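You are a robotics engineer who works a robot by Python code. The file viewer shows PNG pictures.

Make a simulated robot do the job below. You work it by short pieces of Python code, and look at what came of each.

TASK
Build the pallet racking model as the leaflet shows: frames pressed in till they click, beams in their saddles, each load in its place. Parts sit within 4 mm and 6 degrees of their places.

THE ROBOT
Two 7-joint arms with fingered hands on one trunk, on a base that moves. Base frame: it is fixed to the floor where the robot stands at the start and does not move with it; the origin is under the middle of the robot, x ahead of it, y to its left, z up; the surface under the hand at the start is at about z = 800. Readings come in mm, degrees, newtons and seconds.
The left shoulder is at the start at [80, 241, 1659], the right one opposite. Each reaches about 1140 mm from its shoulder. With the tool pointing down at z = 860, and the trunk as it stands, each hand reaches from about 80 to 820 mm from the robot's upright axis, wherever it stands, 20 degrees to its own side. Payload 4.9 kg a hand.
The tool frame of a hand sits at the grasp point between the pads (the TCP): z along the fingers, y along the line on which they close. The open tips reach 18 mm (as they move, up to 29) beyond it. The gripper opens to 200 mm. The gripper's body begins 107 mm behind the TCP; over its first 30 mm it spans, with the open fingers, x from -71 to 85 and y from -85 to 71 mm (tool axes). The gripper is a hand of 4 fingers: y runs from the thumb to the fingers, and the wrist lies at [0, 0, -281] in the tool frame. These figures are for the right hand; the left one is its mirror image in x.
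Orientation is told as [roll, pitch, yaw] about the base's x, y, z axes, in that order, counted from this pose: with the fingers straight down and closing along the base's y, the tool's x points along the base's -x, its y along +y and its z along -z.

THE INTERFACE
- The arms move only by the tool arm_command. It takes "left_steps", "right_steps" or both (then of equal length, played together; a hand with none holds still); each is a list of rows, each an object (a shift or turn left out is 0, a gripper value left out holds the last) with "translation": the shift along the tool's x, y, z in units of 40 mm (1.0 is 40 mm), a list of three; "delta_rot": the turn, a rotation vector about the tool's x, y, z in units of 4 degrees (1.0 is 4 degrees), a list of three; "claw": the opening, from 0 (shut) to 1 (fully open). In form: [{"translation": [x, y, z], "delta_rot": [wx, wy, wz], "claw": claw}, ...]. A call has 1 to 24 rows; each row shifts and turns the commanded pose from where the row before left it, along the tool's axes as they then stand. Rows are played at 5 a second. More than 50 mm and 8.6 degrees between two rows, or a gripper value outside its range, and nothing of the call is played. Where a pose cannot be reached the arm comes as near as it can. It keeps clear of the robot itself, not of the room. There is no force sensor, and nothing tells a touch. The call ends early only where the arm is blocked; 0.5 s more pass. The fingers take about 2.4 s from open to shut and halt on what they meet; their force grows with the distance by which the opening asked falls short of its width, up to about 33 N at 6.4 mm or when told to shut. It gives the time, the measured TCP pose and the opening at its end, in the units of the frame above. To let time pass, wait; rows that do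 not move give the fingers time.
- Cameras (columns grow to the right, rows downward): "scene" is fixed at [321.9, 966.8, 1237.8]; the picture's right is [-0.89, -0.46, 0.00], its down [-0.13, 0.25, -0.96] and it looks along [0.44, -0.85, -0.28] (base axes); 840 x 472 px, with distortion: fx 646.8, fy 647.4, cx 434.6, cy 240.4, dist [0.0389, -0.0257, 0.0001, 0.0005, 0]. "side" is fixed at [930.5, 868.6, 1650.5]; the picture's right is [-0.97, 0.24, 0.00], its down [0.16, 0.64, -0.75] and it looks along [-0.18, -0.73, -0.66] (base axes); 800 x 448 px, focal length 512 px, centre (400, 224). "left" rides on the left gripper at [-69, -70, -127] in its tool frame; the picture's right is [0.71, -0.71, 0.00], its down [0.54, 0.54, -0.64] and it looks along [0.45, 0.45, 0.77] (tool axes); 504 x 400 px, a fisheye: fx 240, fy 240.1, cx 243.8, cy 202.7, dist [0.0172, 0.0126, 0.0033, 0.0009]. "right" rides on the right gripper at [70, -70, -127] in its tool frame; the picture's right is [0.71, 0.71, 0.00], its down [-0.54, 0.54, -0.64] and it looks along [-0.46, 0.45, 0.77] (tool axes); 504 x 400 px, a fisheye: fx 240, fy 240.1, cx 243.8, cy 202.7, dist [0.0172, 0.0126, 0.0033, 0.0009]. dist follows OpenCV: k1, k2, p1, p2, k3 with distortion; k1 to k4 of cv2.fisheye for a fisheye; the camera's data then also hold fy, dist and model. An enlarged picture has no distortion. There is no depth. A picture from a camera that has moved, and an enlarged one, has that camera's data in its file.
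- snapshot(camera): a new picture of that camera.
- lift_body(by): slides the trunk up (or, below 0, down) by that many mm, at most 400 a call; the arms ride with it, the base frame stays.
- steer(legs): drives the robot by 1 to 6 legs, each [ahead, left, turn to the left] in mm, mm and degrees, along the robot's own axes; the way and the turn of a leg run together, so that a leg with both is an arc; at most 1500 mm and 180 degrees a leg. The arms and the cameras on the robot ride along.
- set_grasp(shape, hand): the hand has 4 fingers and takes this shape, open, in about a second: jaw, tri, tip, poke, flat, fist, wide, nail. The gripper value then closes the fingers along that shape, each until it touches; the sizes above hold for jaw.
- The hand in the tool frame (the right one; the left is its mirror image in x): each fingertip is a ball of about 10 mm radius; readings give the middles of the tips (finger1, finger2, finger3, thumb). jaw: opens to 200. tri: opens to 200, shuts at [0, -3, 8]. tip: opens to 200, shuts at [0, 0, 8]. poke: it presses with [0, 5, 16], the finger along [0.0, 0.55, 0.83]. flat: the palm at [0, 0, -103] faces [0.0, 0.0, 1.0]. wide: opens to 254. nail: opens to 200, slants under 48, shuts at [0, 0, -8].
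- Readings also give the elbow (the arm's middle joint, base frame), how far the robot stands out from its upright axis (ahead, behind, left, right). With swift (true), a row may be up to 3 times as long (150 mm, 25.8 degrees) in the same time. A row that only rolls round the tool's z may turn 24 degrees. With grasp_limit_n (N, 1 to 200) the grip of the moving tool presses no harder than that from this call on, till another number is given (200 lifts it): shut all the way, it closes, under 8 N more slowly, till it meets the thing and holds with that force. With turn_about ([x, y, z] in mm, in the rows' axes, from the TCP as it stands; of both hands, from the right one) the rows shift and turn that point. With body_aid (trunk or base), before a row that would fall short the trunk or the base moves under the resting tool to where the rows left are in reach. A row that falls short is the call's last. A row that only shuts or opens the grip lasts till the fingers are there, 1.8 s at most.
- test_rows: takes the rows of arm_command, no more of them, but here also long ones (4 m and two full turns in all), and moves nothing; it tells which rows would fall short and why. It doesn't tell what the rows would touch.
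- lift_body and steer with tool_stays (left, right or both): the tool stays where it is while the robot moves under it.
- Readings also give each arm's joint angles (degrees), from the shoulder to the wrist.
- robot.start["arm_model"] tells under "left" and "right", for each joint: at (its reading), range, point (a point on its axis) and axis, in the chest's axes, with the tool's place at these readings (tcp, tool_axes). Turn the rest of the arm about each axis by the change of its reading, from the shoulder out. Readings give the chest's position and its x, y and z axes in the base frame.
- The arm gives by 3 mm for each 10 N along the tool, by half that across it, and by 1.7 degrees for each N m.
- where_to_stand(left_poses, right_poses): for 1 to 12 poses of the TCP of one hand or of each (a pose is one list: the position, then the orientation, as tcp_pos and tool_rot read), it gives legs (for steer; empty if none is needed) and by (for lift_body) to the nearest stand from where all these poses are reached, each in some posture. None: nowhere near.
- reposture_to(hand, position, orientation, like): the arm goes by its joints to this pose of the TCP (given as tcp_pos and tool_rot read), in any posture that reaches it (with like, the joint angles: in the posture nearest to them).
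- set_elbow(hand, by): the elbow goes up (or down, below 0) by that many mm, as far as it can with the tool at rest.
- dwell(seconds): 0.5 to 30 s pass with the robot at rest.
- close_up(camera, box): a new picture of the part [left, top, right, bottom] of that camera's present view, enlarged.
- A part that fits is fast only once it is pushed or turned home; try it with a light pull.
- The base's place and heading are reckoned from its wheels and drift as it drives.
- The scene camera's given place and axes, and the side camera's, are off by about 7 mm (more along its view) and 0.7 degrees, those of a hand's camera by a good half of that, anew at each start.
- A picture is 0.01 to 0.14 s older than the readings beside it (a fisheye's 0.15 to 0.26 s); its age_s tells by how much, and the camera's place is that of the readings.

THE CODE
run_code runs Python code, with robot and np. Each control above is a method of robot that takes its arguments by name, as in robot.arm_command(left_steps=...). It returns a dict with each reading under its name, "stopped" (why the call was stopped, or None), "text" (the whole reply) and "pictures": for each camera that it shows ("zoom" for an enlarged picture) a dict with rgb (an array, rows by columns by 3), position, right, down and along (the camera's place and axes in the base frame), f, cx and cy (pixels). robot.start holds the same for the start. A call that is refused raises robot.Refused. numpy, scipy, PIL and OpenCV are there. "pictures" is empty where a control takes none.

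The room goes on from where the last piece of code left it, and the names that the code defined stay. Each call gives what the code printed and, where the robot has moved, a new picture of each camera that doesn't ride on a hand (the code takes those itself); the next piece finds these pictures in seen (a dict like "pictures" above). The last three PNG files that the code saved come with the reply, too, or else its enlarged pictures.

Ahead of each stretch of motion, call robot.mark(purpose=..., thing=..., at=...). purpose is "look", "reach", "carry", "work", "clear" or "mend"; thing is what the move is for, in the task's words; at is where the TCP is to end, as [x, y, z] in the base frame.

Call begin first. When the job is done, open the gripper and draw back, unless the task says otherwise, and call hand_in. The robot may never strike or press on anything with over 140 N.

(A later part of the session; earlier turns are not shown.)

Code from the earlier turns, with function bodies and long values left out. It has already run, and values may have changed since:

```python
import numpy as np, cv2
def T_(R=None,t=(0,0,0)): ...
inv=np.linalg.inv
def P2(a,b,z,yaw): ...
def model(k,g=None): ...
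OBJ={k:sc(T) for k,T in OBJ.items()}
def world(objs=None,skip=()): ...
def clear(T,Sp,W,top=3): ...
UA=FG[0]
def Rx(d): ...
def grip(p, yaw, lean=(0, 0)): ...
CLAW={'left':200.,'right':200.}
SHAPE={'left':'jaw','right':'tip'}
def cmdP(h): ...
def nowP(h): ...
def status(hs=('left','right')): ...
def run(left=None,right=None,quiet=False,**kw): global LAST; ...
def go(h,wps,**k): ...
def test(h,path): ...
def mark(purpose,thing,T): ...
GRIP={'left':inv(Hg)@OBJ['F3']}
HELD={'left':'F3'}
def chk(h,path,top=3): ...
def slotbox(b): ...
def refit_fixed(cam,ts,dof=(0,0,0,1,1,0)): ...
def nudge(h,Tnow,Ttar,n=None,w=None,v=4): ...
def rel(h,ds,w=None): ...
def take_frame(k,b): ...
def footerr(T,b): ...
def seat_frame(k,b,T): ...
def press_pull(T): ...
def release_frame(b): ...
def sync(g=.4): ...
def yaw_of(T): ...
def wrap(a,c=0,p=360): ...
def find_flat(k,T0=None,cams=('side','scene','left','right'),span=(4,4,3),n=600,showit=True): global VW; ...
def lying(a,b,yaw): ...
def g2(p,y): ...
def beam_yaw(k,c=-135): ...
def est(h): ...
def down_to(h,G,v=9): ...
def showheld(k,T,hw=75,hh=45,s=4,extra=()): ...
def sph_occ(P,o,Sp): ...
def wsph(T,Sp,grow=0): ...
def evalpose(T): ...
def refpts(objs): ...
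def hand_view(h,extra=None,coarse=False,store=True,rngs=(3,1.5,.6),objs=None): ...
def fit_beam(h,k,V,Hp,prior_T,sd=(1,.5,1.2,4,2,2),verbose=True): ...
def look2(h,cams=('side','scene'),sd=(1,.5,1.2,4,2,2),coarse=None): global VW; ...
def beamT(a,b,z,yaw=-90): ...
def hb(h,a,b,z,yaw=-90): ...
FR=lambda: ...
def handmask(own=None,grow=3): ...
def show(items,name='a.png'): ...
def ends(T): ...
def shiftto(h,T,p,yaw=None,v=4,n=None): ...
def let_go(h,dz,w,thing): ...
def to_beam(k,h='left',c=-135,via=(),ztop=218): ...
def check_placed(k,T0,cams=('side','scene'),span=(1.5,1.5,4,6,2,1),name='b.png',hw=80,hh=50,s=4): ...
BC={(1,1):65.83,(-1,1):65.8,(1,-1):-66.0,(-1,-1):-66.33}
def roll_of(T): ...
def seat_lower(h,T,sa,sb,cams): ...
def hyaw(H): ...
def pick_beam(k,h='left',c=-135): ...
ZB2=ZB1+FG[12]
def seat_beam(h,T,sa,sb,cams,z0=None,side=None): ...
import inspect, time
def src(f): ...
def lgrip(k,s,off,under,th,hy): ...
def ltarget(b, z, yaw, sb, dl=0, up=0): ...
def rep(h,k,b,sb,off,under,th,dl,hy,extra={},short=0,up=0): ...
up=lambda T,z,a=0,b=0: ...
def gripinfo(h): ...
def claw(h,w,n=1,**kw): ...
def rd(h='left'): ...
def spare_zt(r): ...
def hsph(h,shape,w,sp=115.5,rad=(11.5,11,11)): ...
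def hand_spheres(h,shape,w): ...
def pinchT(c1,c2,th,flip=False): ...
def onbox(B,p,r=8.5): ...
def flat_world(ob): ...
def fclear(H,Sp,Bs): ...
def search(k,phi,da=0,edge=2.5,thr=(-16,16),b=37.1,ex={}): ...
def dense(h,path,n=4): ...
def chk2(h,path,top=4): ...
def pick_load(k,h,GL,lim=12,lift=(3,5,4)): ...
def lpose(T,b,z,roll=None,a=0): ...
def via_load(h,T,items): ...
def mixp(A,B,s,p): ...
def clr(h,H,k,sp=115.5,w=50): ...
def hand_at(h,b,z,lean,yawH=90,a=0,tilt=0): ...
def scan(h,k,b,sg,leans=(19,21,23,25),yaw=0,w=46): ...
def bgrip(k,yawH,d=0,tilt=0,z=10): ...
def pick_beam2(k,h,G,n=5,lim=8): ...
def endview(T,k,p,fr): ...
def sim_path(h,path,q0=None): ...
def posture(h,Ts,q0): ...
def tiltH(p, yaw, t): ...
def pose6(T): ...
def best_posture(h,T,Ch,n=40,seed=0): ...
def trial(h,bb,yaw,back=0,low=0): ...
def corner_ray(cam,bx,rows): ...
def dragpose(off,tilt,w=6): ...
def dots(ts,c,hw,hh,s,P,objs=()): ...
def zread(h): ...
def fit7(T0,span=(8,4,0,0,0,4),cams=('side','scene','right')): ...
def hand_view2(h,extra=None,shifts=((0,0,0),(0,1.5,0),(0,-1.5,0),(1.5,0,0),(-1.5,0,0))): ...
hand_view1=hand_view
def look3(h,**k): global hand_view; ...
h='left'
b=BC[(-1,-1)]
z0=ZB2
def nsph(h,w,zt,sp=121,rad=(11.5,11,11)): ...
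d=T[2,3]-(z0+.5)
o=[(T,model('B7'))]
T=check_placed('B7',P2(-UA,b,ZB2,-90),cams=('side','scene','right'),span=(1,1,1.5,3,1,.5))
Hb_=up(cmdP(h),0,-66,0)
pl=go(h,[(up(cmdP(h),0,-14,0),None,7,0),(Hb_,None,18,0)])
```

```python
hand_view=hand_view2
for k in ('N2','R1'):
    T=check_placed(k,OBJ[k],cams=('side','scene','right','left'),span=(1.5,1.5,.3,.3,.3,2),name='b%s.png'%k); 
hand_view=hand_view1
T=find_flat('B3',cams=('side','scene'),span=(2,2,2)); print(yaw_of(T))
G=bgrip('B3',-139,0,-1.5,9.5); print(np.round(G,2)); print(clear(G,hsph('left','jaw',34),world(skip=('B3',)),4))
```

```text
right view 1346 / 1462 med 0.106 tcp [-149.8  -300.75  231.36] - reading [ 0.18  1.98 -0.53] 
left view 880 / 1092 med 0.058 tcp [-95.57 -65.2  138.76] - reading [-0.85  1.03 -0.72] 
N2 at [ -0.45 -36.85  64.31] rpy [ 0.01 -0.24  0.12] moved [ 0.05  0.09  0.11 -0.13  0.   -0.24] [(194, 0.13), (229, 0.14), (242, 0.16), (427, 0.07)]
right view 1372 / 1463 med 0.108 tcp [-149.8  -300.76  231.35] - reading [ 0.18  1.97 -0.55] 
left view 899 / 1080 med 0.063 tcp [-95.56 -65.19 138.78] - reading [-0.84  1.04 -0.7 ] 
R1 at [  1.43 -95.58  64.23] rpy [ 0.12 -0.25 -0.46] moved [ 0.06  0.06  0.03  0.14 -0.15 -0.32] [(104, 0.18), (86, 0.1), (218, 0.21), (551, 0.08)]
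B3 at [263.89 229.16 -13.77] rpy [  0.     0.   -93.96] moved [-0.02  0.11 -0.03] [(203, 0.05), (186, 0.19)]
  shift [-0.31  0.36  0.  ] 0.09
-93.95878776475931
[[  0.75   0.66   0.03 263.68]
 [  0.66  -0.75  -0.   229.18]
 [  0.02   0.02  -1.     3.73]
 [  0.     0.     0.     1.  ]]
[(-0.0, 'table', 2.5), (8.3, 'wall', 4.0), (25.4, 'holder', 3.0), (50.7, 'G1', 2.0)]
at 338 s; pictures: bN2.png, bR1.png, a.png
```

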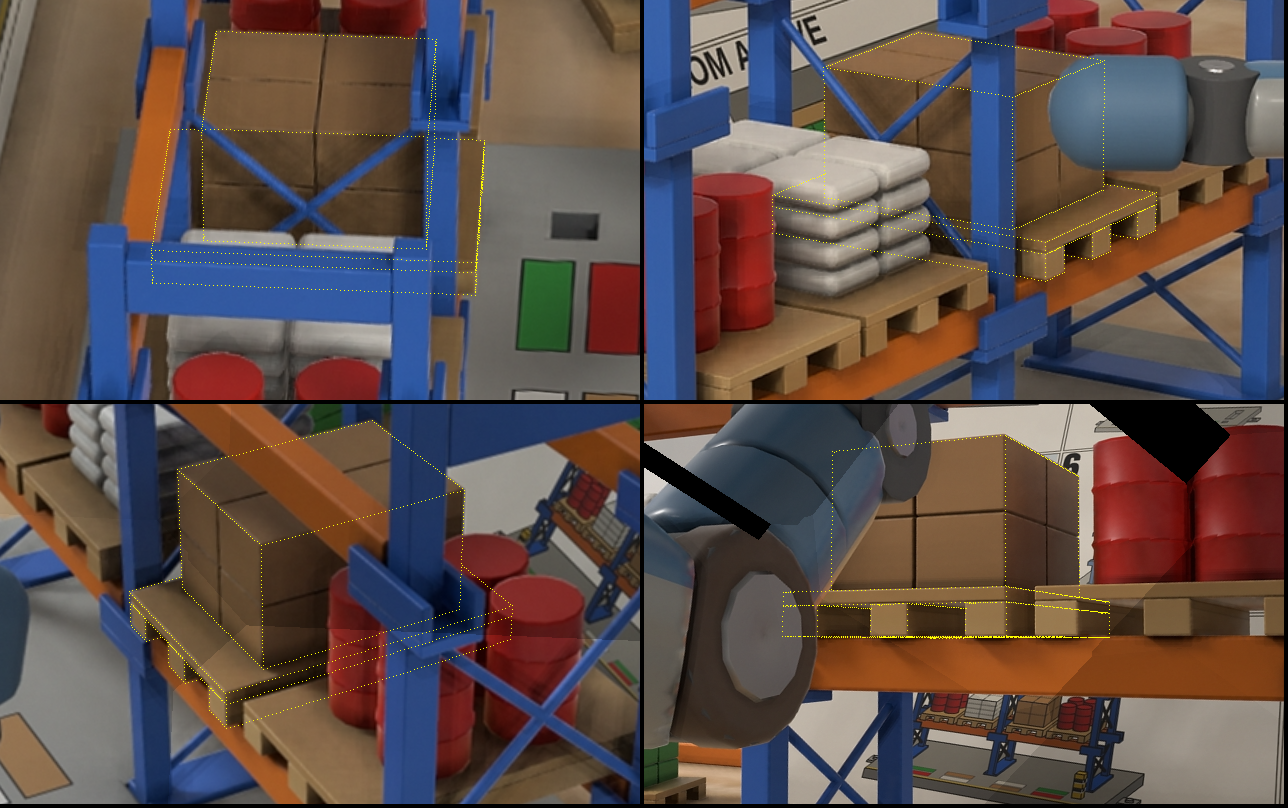

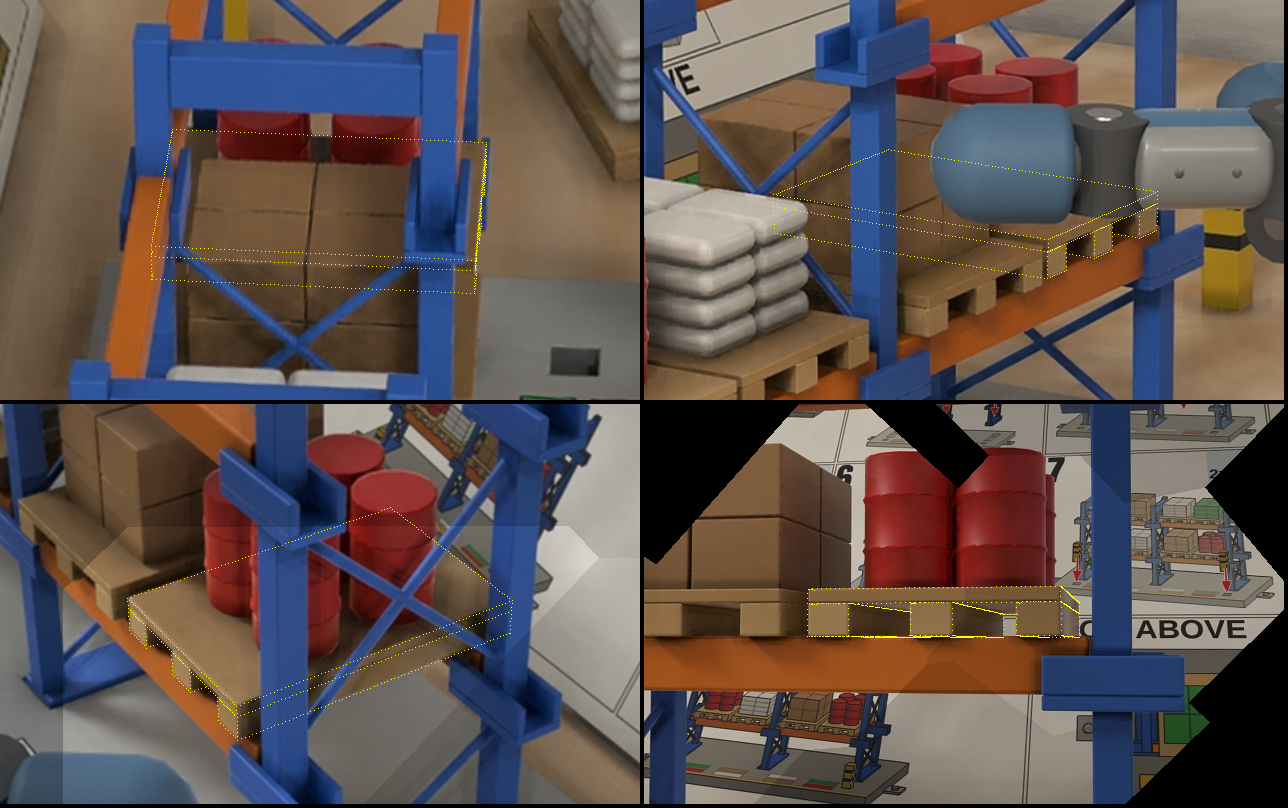

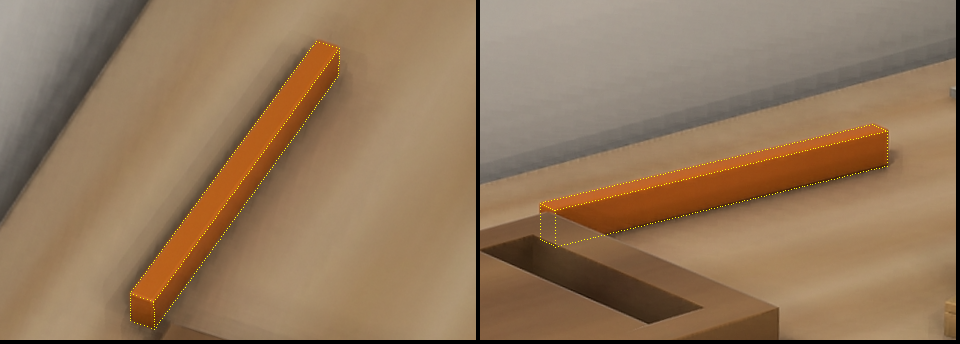

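```python
h='left'
Hv=up(G,32,-2,0)
mark('reach','upper beam, front left',G)
LAST=robot.set_grasp(shape='jaw',hand='left'); SHAPE[h]='jaw'; CLAW[h]=200; print(LAST['stopped'],LAST['left_fingertips'])
A=cmdP(h); V=grip((0,0,0),-120)
wps=[(mixp(A,V,.35,(-125,-10,205)),130,42,40),(mixp(A,V,.85,(-60,130,265)),70,46,60),(T_(Hv[:3,:3],(215,238,190)),40,46,70),(Hv,36,40,0)]
pl=go(h,wps); chk2(h,pl); test(h,pl)
```

```text
None [[-111.2, -0.2, 8.2], [0.4, 105.4, 10.5], [111.3, -0.4, 8.4], [-0.8, -107.6, 8.3]]
left 23 rows [(10.3, 'wall', 4.0, 22.75), (20.7, 'plate', 3.5, 0.0), (24.8, 'B3', 1.5, 22.75), (32.0, 'table', 2.5, 22.75)] other hand 74.7
every row is in reach
left fingertips at the last pose, as now bent (base frame): [[1024.0, -48.0, 840.0], [1174.0, -86.0, 844.0], [1214.0, 64.0, 844.0], [1063.0, 103.0, 840.0]]
at 339 s; pictures: scene, side
```

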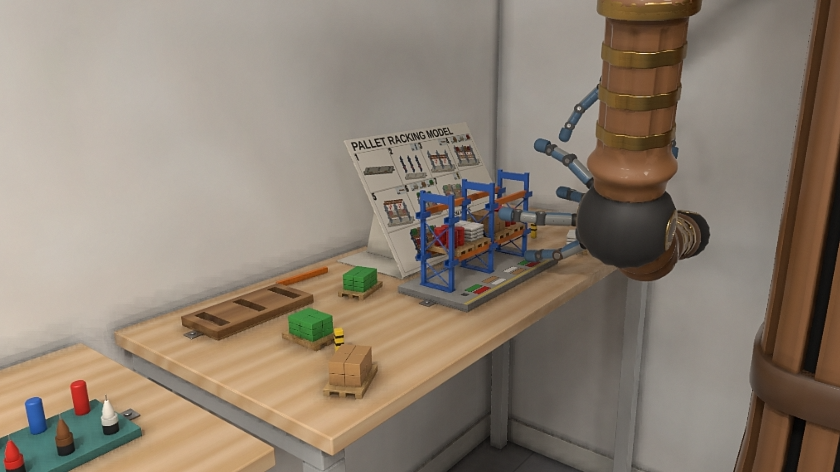

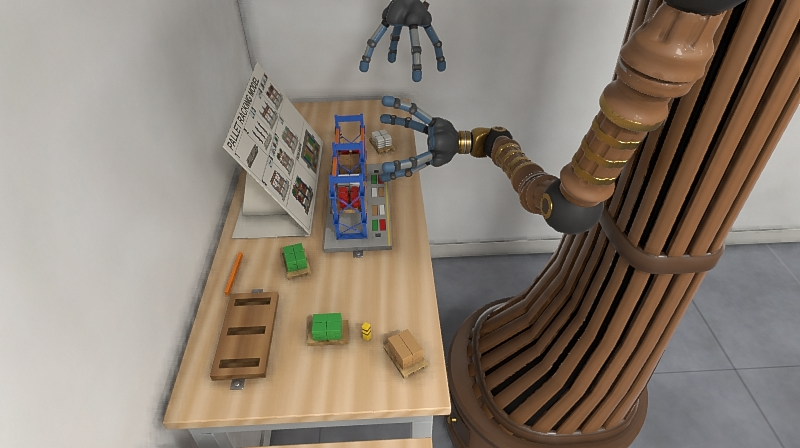

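```python
run(left=pl,grasp_limit_n=12); time.sleep(1); rd(h)
T=find_flat('B3',cams=('side','scene','left'),span=(2,2,2)); print(est(h)[:3,3])
```

```text
t 349.1 rows 23
left tcp [260.78 229.37  36.05] rpy [   0.82    1.   -138.91] err [-0.9   0.19  0.32] [ 0.24 -0.06 -0.08] w 37.1 q [9.0, 66.0, -99.0, 45.0, 77.0, -66.0, -9.0] elbow [-66. 441. 486.]
t 349.1 w 37.1 gap 35.2 z 8.6 spare -28.0 27.2
B3 at [263.73 229.2  -13.77] rpy [  0.     0.   -94.17] moved [-0.19 -0.14 -0.21] [(105, 0.11), (182, 0.22), (25, 0.19)]
  shift [-0.17  0.04  0.  ] -0.21
[261.14 229.52  35.66]
at 349 s; pictures: scene, side, a.png
```

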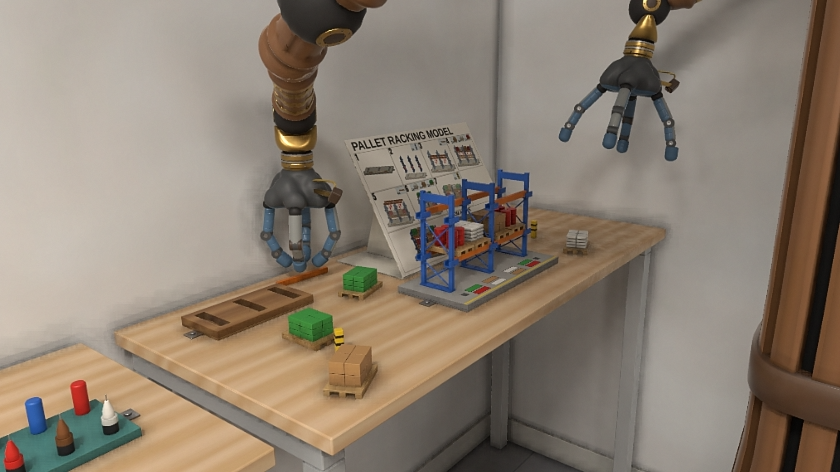

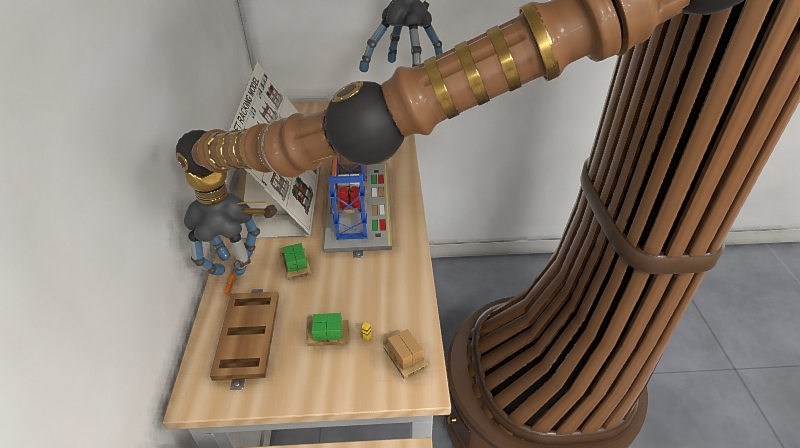

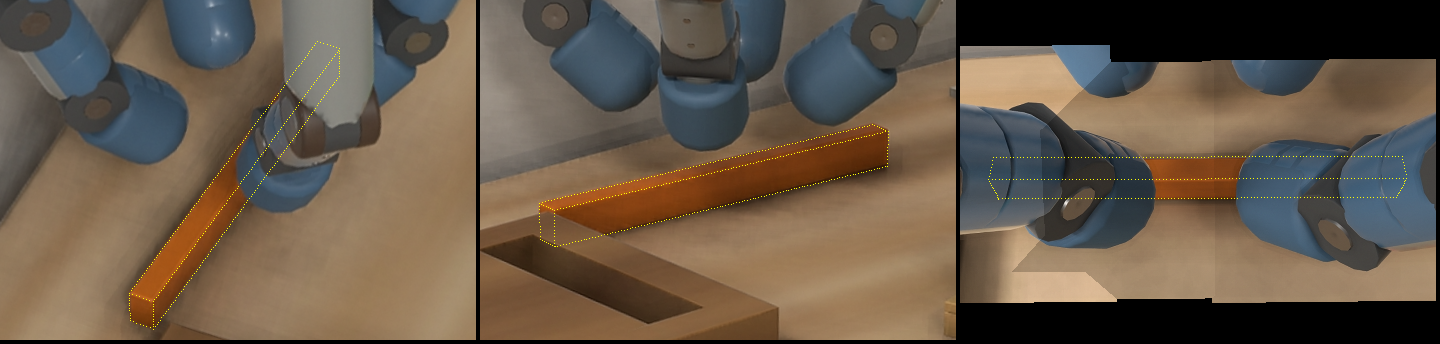

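```python
G=bgrip('B3',-139,0,-1.3,9.5); G[0,3]-=.3
pick_beam2('B3',h,G,n=4,lim=8); status([h]); rd(h)
T=look2(h,cams=('side','scene'),sd=(1.5,1.5,1,6,1,2)); ends(T); showheld('B3',T,hw=80,hh=45,s=3.8)
```

```text
w 14.6 [[-16.8, -0.8, 8.1], [0.6, 15.9, 8.2], [16.0, 0.2, 8.3], [-0.3, -18.2, 8.3]]
[ 0.07  0.04 17.5 ]
left tcp [262.67 228.59   5.95] rpy [   1.02    1.   -139.01] err [-1.13 -0.27  2.15] [ 0.01  0.04 -0.02] w 14.6 q [5.0, 64.0, -97.0, 36.0, 78.0, -64.0, -13.0] elbow [-73. 413. 472.]
t 351.6 w 14.6 gap 14.1 z 8.2 spare -16.8 16.0
B3 at [262.19 228.12 -13.3 ] rpy [  3.06  -0.57 -93.86] vs prior [ 0.8  -1.65 -1.24  2.94 -0.58  0.37] [('left', 9, 0.41), (None, 97, 0.07), (None, 91, 0.11)]
  ends [266.26 288.48 -13.9 ] [258.12 167.76 -12.69] mid b 228.12 roll 3.1
at 352 s; pictures: scene, side, a.png
```

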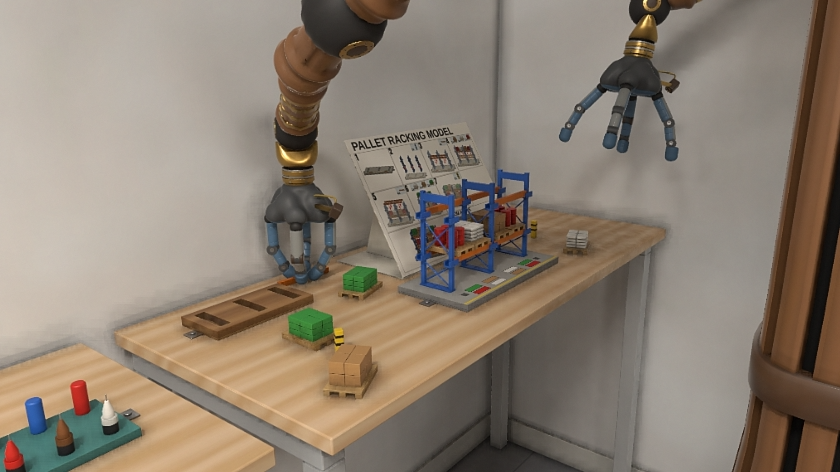

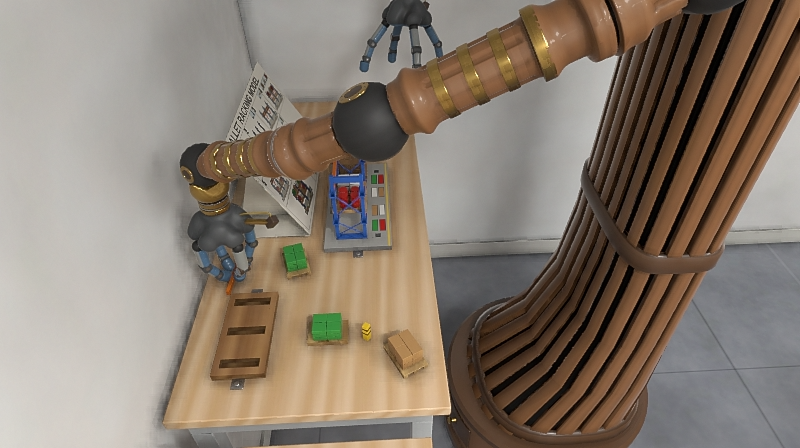

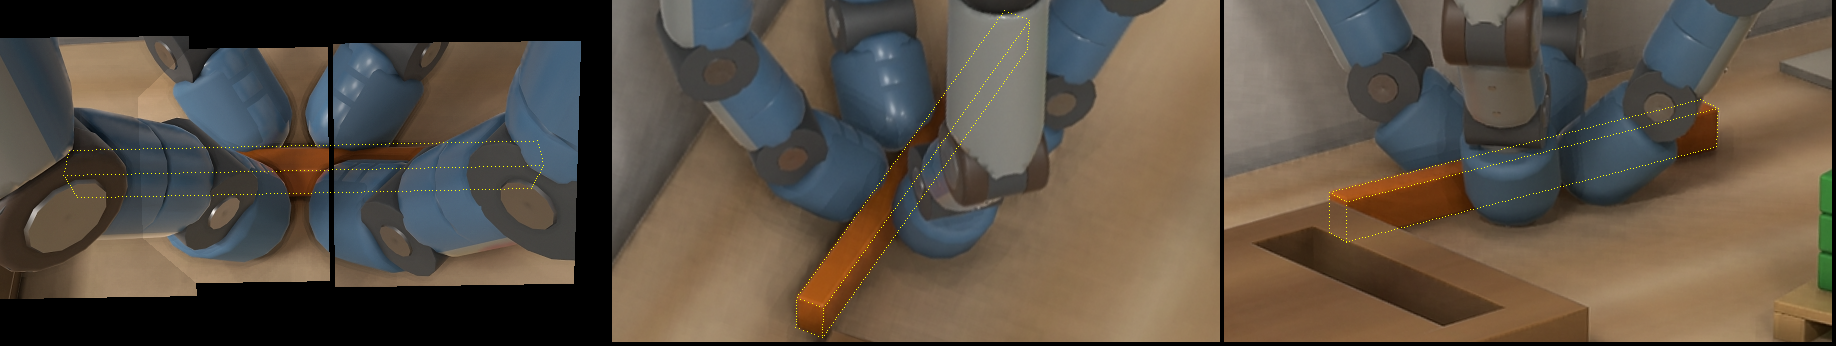

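```python
Ht=P2(-UA-21,BC[(-1,1)],ZB2+20,-90)@inv(GRIP[h]); mark('carry','upper beam, front left',Ht)
run(left=rel(h,[(0,0,3),(-.5,0,4),(-1,0,6),(-2,0,8)])); time.sleep(1); rd(h)
T=look2(h,cams=('side','scene'),sd=(1.5,1.5,2,6,2,2),coarse=(2,2,3,8,2,1)); ends(T); showheld('B3',T,hw=80,hh=45,s=3.8); print(np.round(GRIP[h],2))
```

```text
t 352.8 rows 4
left tcp [259.17 230.39  24.95] rpy [   1.02    1.3  -139.01] err [-1.12  1.52  0.15] [ 0.01  0.34 -0.02] w 15.3 q [8.0, 66.0, -100.0, 44.0, 78.0, -65.0, -9.0] elbow [-67. 441. 484.]
t 352.8 w 15.3 gap 8.5 z 7.2 spare -15.1 13.2
B3 at [258.93 228.78   6.42] rpy [  3.84  -1.01 -95.12] vs prior [ 0.02 -0.12  0.04  1.86  0.04 -0.07] [('left', 5, 0.45), (None, 96, 0.09), (None, 107, 0.07)]
  ends [264.33 289.03   5.36] [253.53 168.53   7.49] mid b 228.78 roll 3.8
[[-0.72  0.69 -0.01 -1.64]
 [ 0.69  0.72 -0.04  0.05]
 [-0.02 -0.04 -1.   19.05]
 [ 0.    0.    0.    1.  ]]
at 353 s; pictures: scene, side, a.png
```

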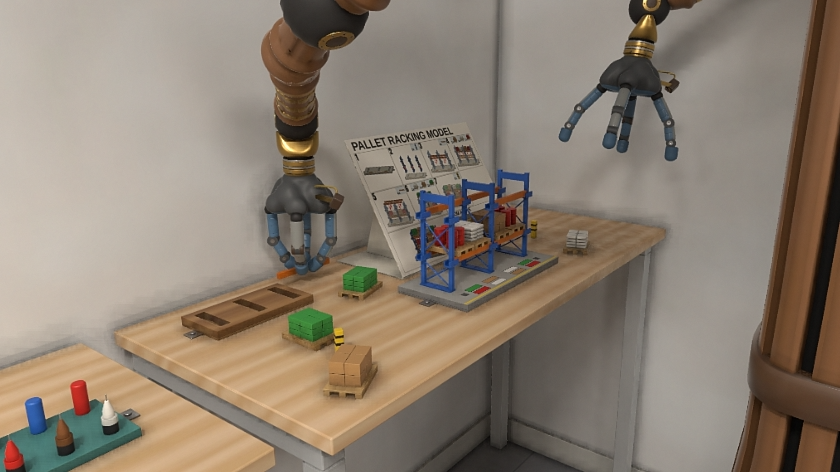

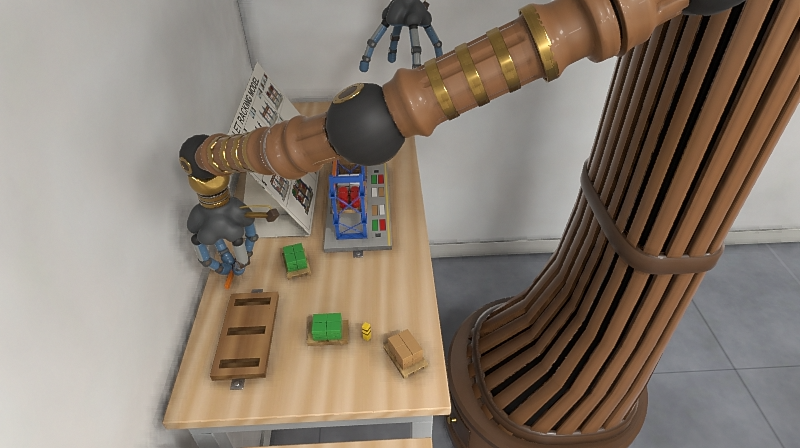

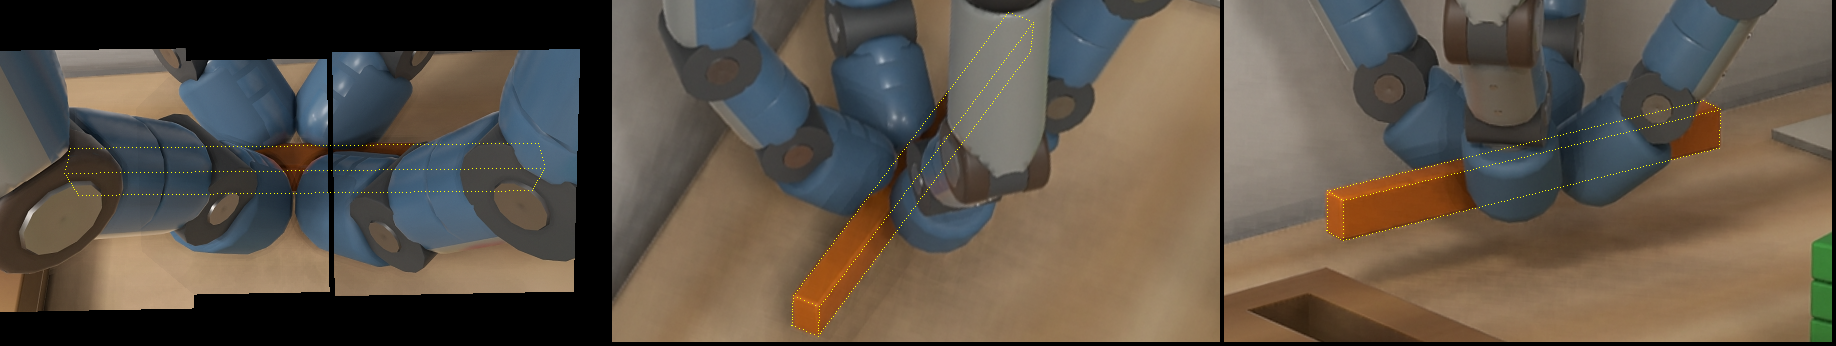

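```python
print(LAST['left_fingertips'])
b=BC[(-1,1)]
Th=P2(-UA-21,b,ZB2+20,-90)@T_(Rx(roll_of(T)*.3))
Tm=lambda p,s:mixp(T,Th,s,p)
pl=via_load(h,T,[(Tm((235,235,70),.1),26,40),(Tm((110,235,185),.4),34,70),(Tm((-62,170,205),.85),34,45),(Tm((-66,72,185),1),26,18),(Th,16,0)])
chk2(h,pl,6); test(h,pl)
pl2=via_load(h,T,[(Tm((235,235,70),.1),26,40),(Tm((150,205,200),.4),34,70),(Tm((-20,85,222),.9),34,40),(Tm((-58,b,195),1),22,18),(Th,16,0)])
chk2(h,pl2,6)
```

```text
[[-15.1, -1.1, 7.1], [1.9, 13.0, 7.0], [13.2, 0.9, 7.2], [0.2, -15.5, 7.5]]
left 20 rows [(12.5, 'wall', 4.0, 0.0), (12.8, 'held-F2', 19.75), (13.0, 'held-F1', 19.75), (13.0, 'held-holder', 0.0), (17.9, 'held-B7', 19.75), (20.7, 'held-table', 0.0)] other hand 215.7
every row is in reach
left fingertips at the last pose, as now bent (base frame): [[768.0, -103.0, 977.0], [789.0, -106.0, 977.0], [792.0, -88.0, 977.0], [771.0, -82.0, 978.0]]
left 20 rows [(12.5, 'wall', 4.0, 0.0), (12.8, 'held-F2', 19.75), (13.0, 'held-F1', 19.75), (13.0, 'held-holder', 0.0), (17.9, 'held-B7', 19.75), (20.6, 'held-table', 0.0)] other hand 215.7
at 353 s; pictures: scene, side
```

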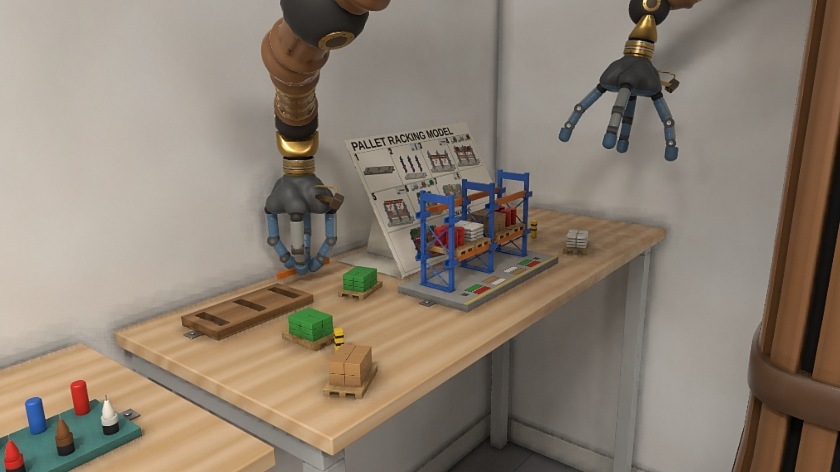

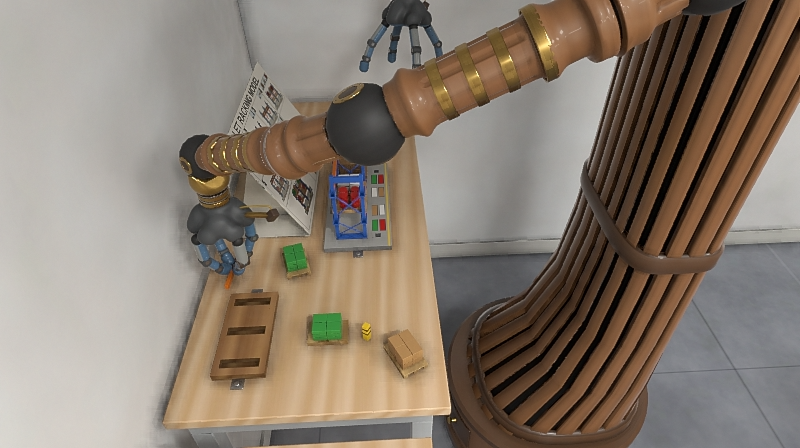

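```python
run(left=pl); time.sleep(1); rd(h)
T=look3(h,cams=('side','scene','right'),sd=(1.5,1.5,2,6,2,2),coarse=(2,2,3,8,2,1)); ends(T); showheld('B3',T,hw=80,hh=45,s=4.5); print(np.round(GRIP[h],2))
```

```text
t 357.2 rows 20
left tcp [-52.65  65.86 172.05] rpy [  -1.68   -0.01 -134.01] err [-1.4   0.17  1.55] [0.07 0.18 0.05] w 14.8 q [13.0, 71.0, -103.0, 104.0, 69.0, -84.0, 51.0] elbow [-54. 473. 520.]
t 357.2 w 14.8 gap 8.5 z 7.2 spare -16.2 13.2
left view 953 / 1001 med 0.093 tcp [-52.03  66.17 171.2 ] - reading [ 0.64  0.01 -0.03] 
right view 1468 / 1545 med 0.096 tcp [-149.54 -300.52  231.25] - reading [ 0.5   2.12 -0.69] 
B3 at [-53.92  65.2  152.43] rpy [ -2.6   -1.03 -90.59] vs prior [-0.29 -0.02 -0.16 -0.93 -0.17 -0.06] [('left', 10, 0.24), (None, 90, 0.14), (None, 95, 0.22), ('right', 84, 0.18)]
  ends [-53.3  125.68 151.34] [-54.55   4.71 153.52] mid b 65.2 roll -2.6
[[-0.73  0.69  0.04 -2.  ]
 [ 0.69  0.73 -0.01 -0.07]
 [-0.04  0.02 -1.   18.79]
 [ 0.    0.    0.    1.  ]]
at 357 s; pictures: scene, side, a.png
```

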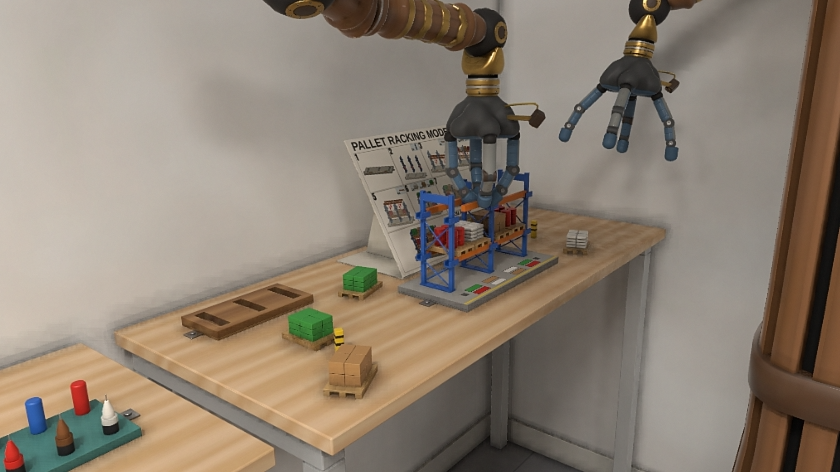

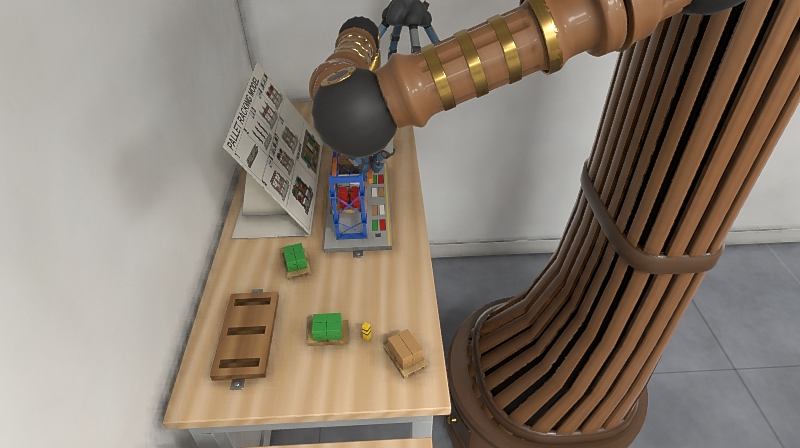

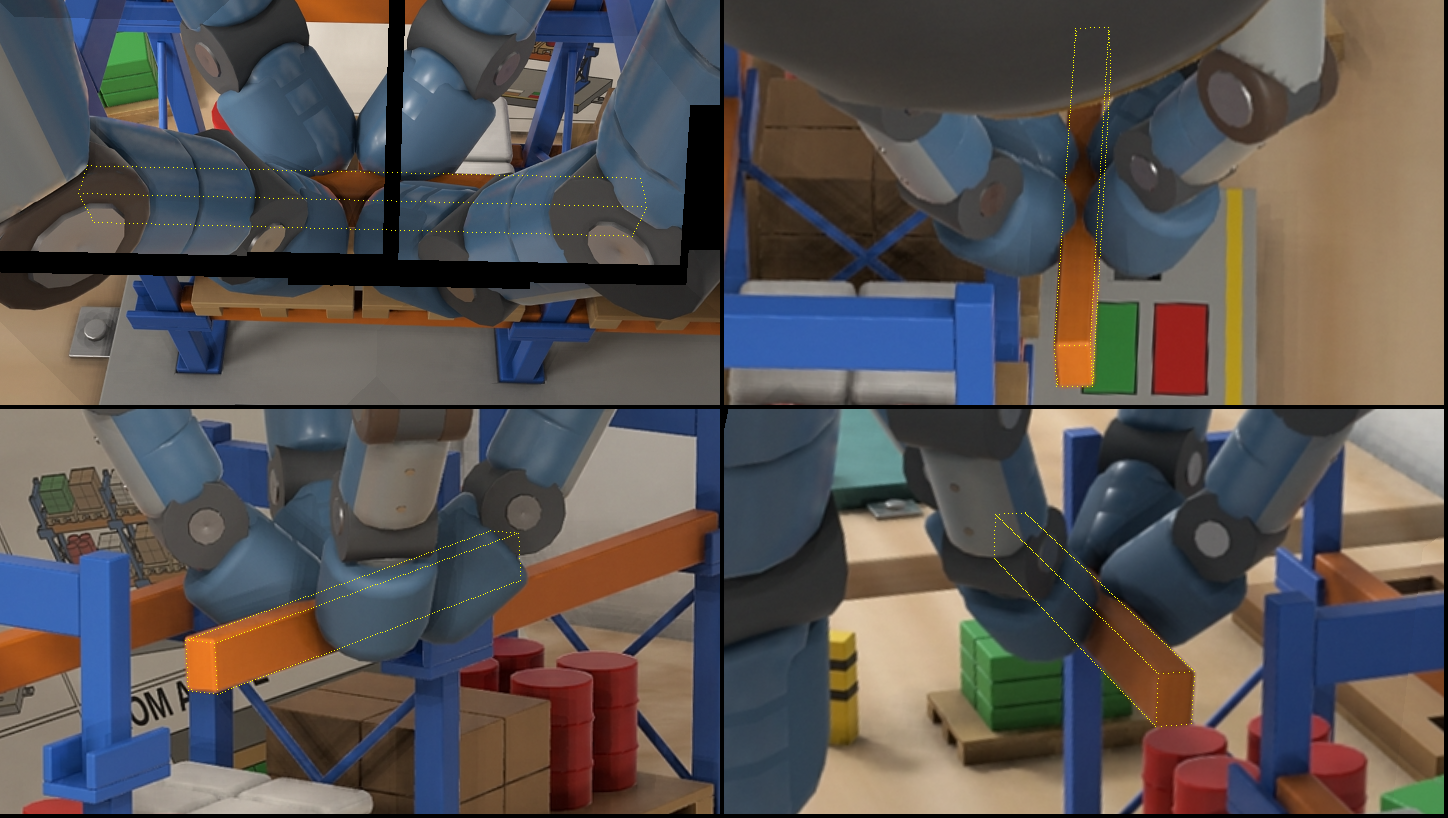

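```python
print(b)
Tt=P2(-UA-11,b,z0+11,-90)@T_(Rx(roll_of(T)*.4))
run(left=nudge(h,T,Tt,v=6),quiet=True); time.sleep(1)
T=look3(h,cams=('side','scene','right'),sd=(.3,.3,.3,1,.4,.4)); L=ends(T)
def bends(T,k,b,cams=('side','scene','right')):
    o=[(T,model(k))]; it=[]
    for c in cams:
        for e in (b+60,b-60): it.append((VW[c][0],(T[0,3],e,T[2,3]+2),22,20,13,o))
    show(it)
bends(T,'B3',b)
```

```text
65.8
left view 1021 / 1067 med 0.089 tcp [-42.18  66.11 160.36] - reading [ 0.92 -0.41 -0.96] 
right view 1443 / 1535 med 0.099 tcp [-149.72 -300.68  231.16] - reading [ 0.35  1.77 -0.83] 
B3 at [-43.69  65.48 142.02] rpy [ -1.03   0.68 -89.43] vs prior [ 0.02 -0.13  0.48  0.12  0.99  0.31] [('left', 10, 0.17), (None, 99, 0.16), (None, 97, 0.18), ('right', 92, 0.23)]
  ends [-44.28 125.97 142.74] [-43.09   4.98 141.3 ] mid b 65.48 roll -1.0
at 358 s; pictures: scene, side, a.png
```

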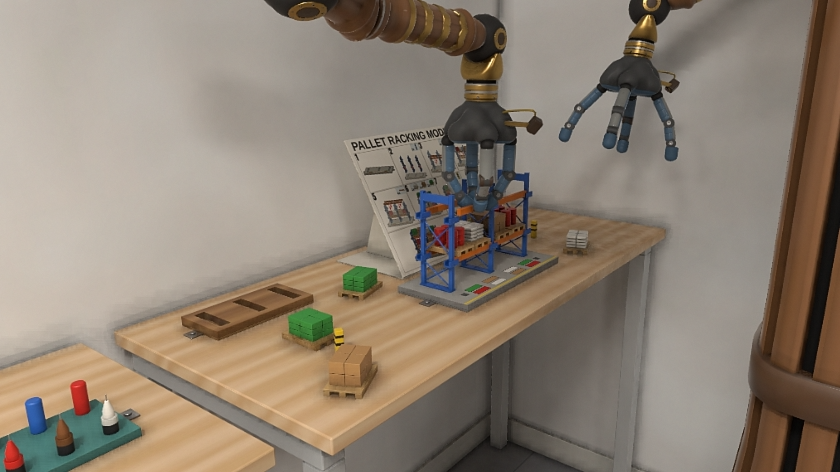

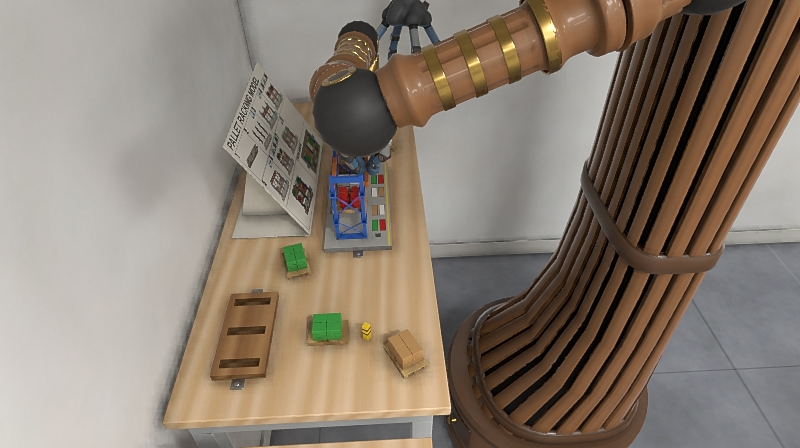

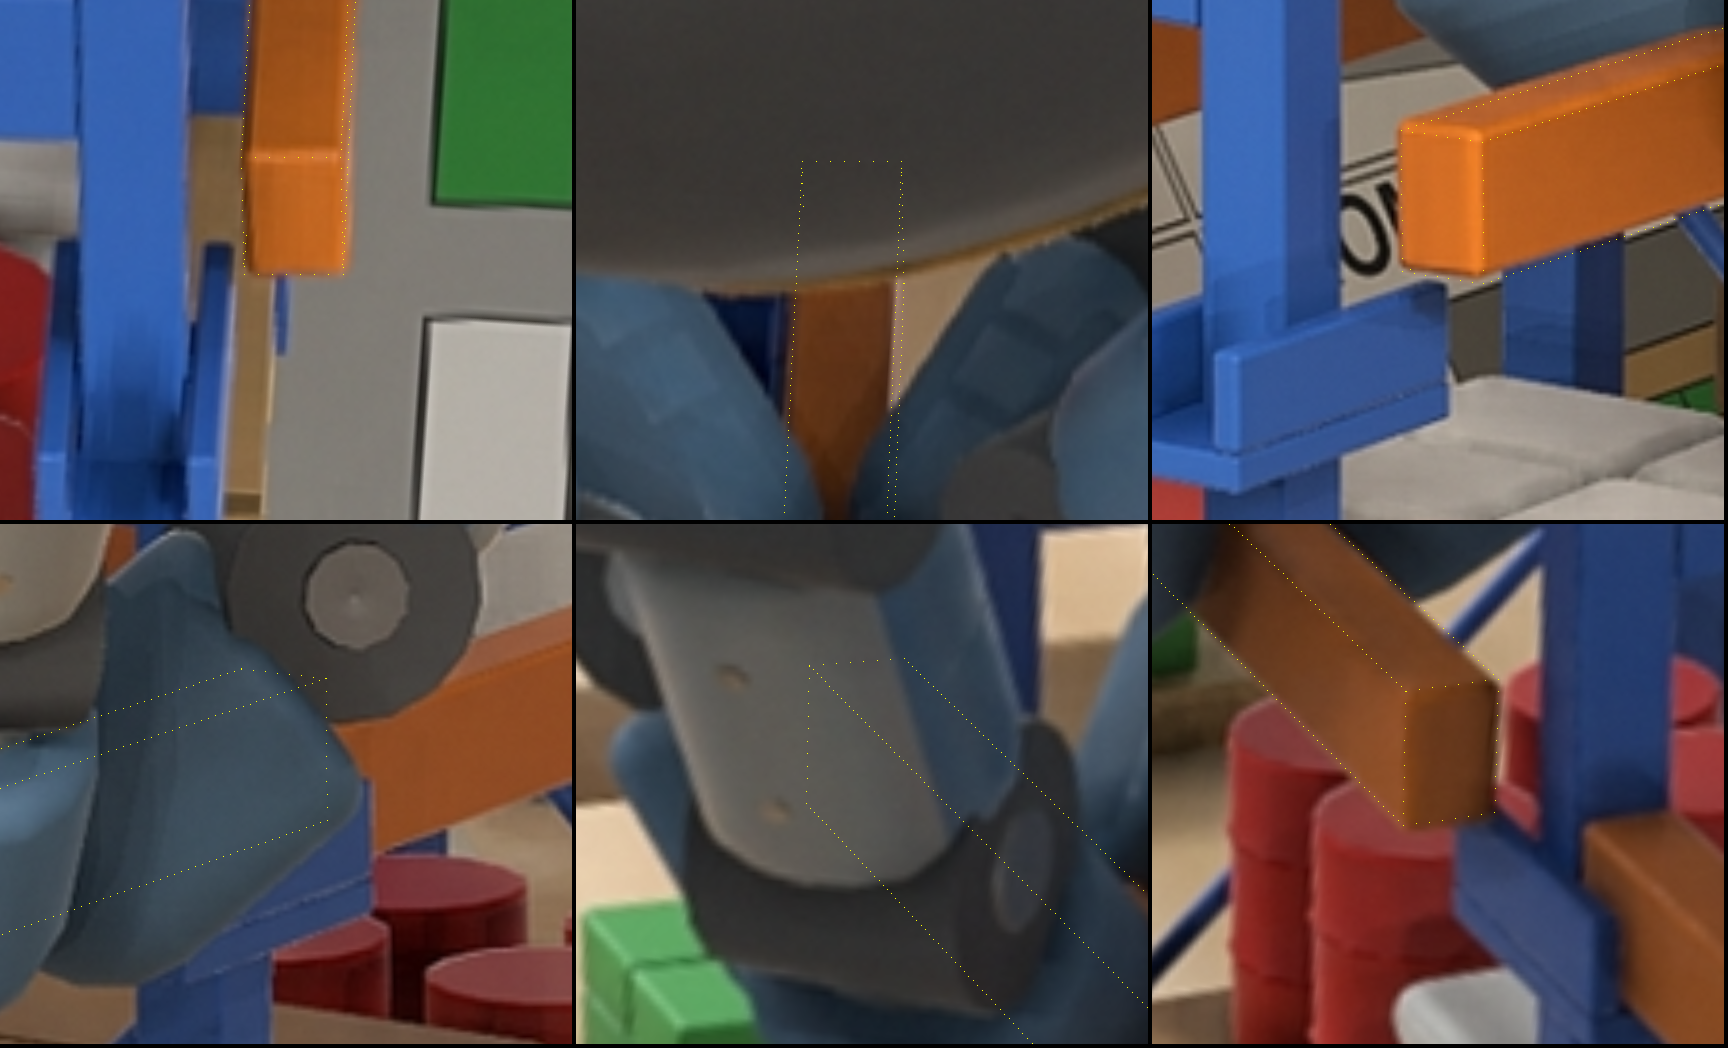

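```python
Tt=P2(-UA,b,z0+10.3,-90.15)@T_(Rx(roll_of(T)*.8))
run(left=nudge(h,T,Tt,v=4),quiet=True); time.sleep(1)
T=look3(h,cams=('side','scene','right'),sd=(.15,.15,.15,.5,.2,.2)); L=ends(T); bends(T,'B3',b)
```

```text
left view 1033 / 1102 med 0.092 tcp [-32.18  66.17 160.88] - reading [-1.56 -0.17 -0.47] 
right view 1444 / 1537 med 0.099 tcp [-149.54 -300.62  231.26] - reading [ 0.47  1.92 -0.64] 
B3 at [-33.64  65.44 142.55] rpy [ -0.88   0.41 -90.01] vs prior [ 0.   -0.01  0.01 -0.1   0.13 -0.07] [('left', 9, 0.12), (None, 13, 0.19), (None, 39, 0.66), ('right', 78, 0.12)]
  ends [-33.63 125.94 142.98] [-33.65   4.94 142.12] mid b 65.44 roll -0.9
at 359 s; pictures: scene, side, a.png
```

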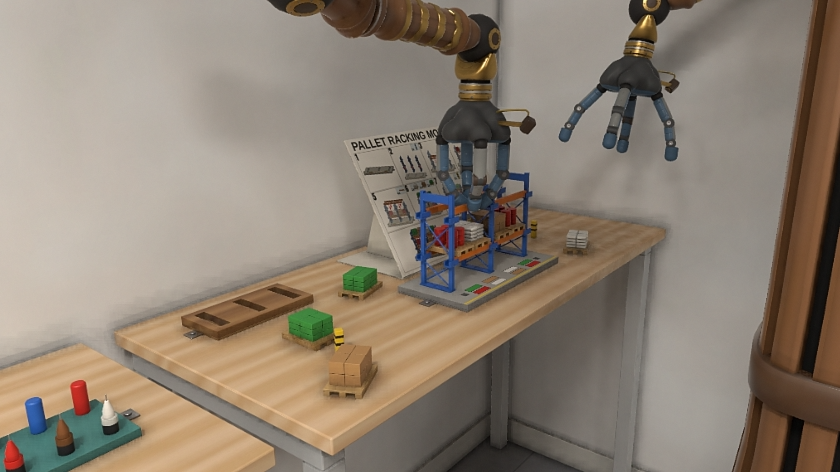

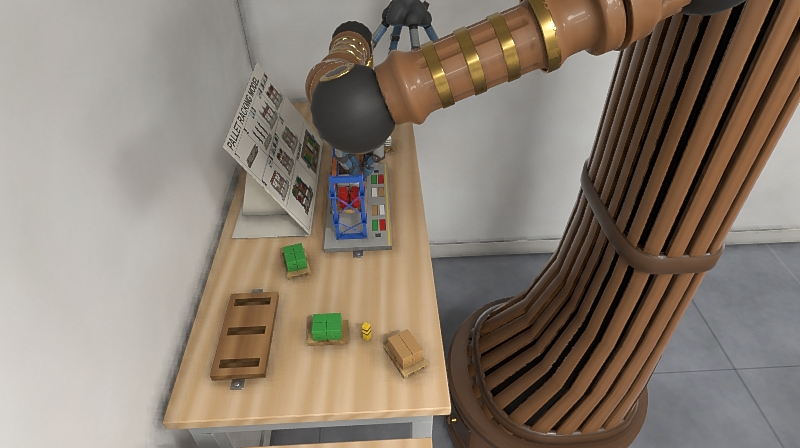

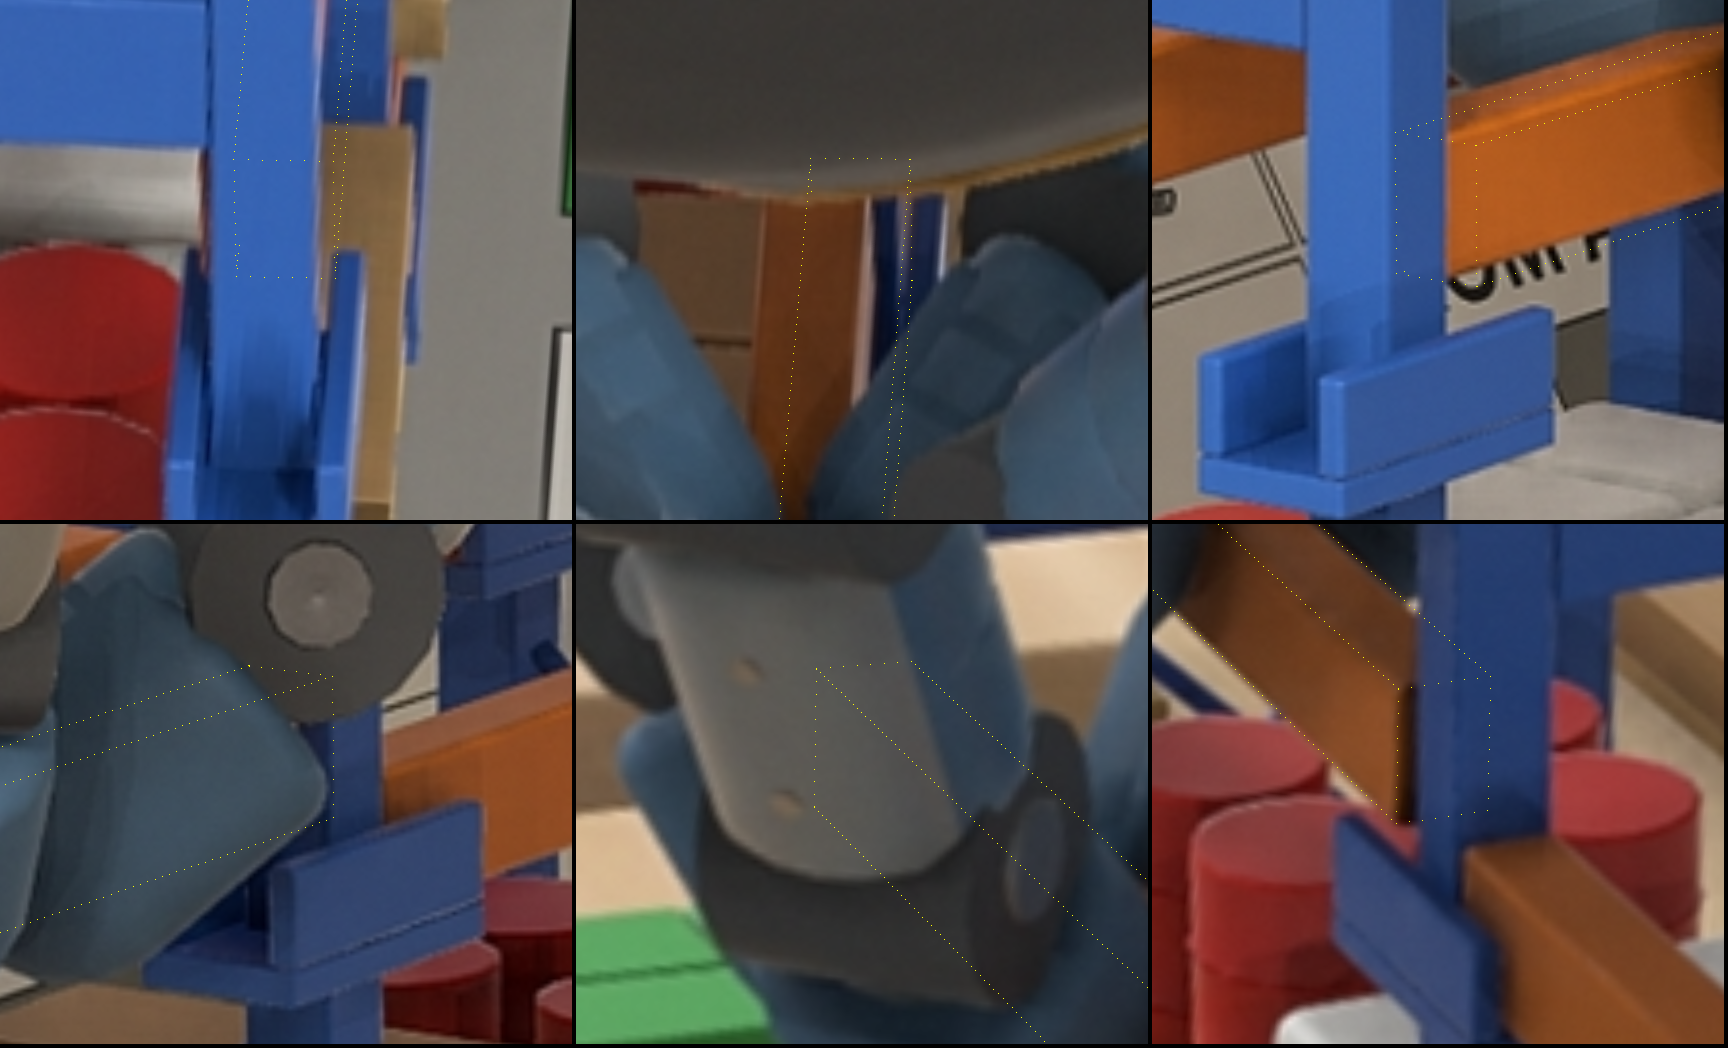

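```python
time.sleep(1); print(nowP(h)[:3,3],cmdP(h)[:3,3])
T=look3(h,cams=('side','scene','right'),sd=(.6,1.5,.6,.5,.4,.4),coarse=(.5,3,.5,.5,.5,.5)); L=ends(T); print(np.round(GRIP[h][:3,3],2)); bends(T,'B3',b)
```

```text
[-30.72  66.13 161.45] [-30.13  66.52 161.83]
left view 1029 / 1104 med 0.092 tcp [-32.16  66.14 160.9 ] - reading [-1.54 -0.21 -0.45] 
right view 1443 / 1536 med 0.099 tcp [-149.54 -300.62  231.25] - reading [ 0.47  1.92 -0.65] 
B3 at [-32.51  66.69 142.56] rpy [ -0.61   1.5  -90.59] vs prior [-0.16 -0.03 -0.02  0.06 -0.1   0.1 ] [('left', 12, 0.28), (None, 47, 0.14), (None, 79, 0.17), ('right', 73, 0.26)]
  ends [-31.88 127.17 144.14] [-33.14   6.22 140.98] mid b 66.69 roll -0.6
[-0.28 -0.36 18.35]
at 359 s; pictures: a.png
```

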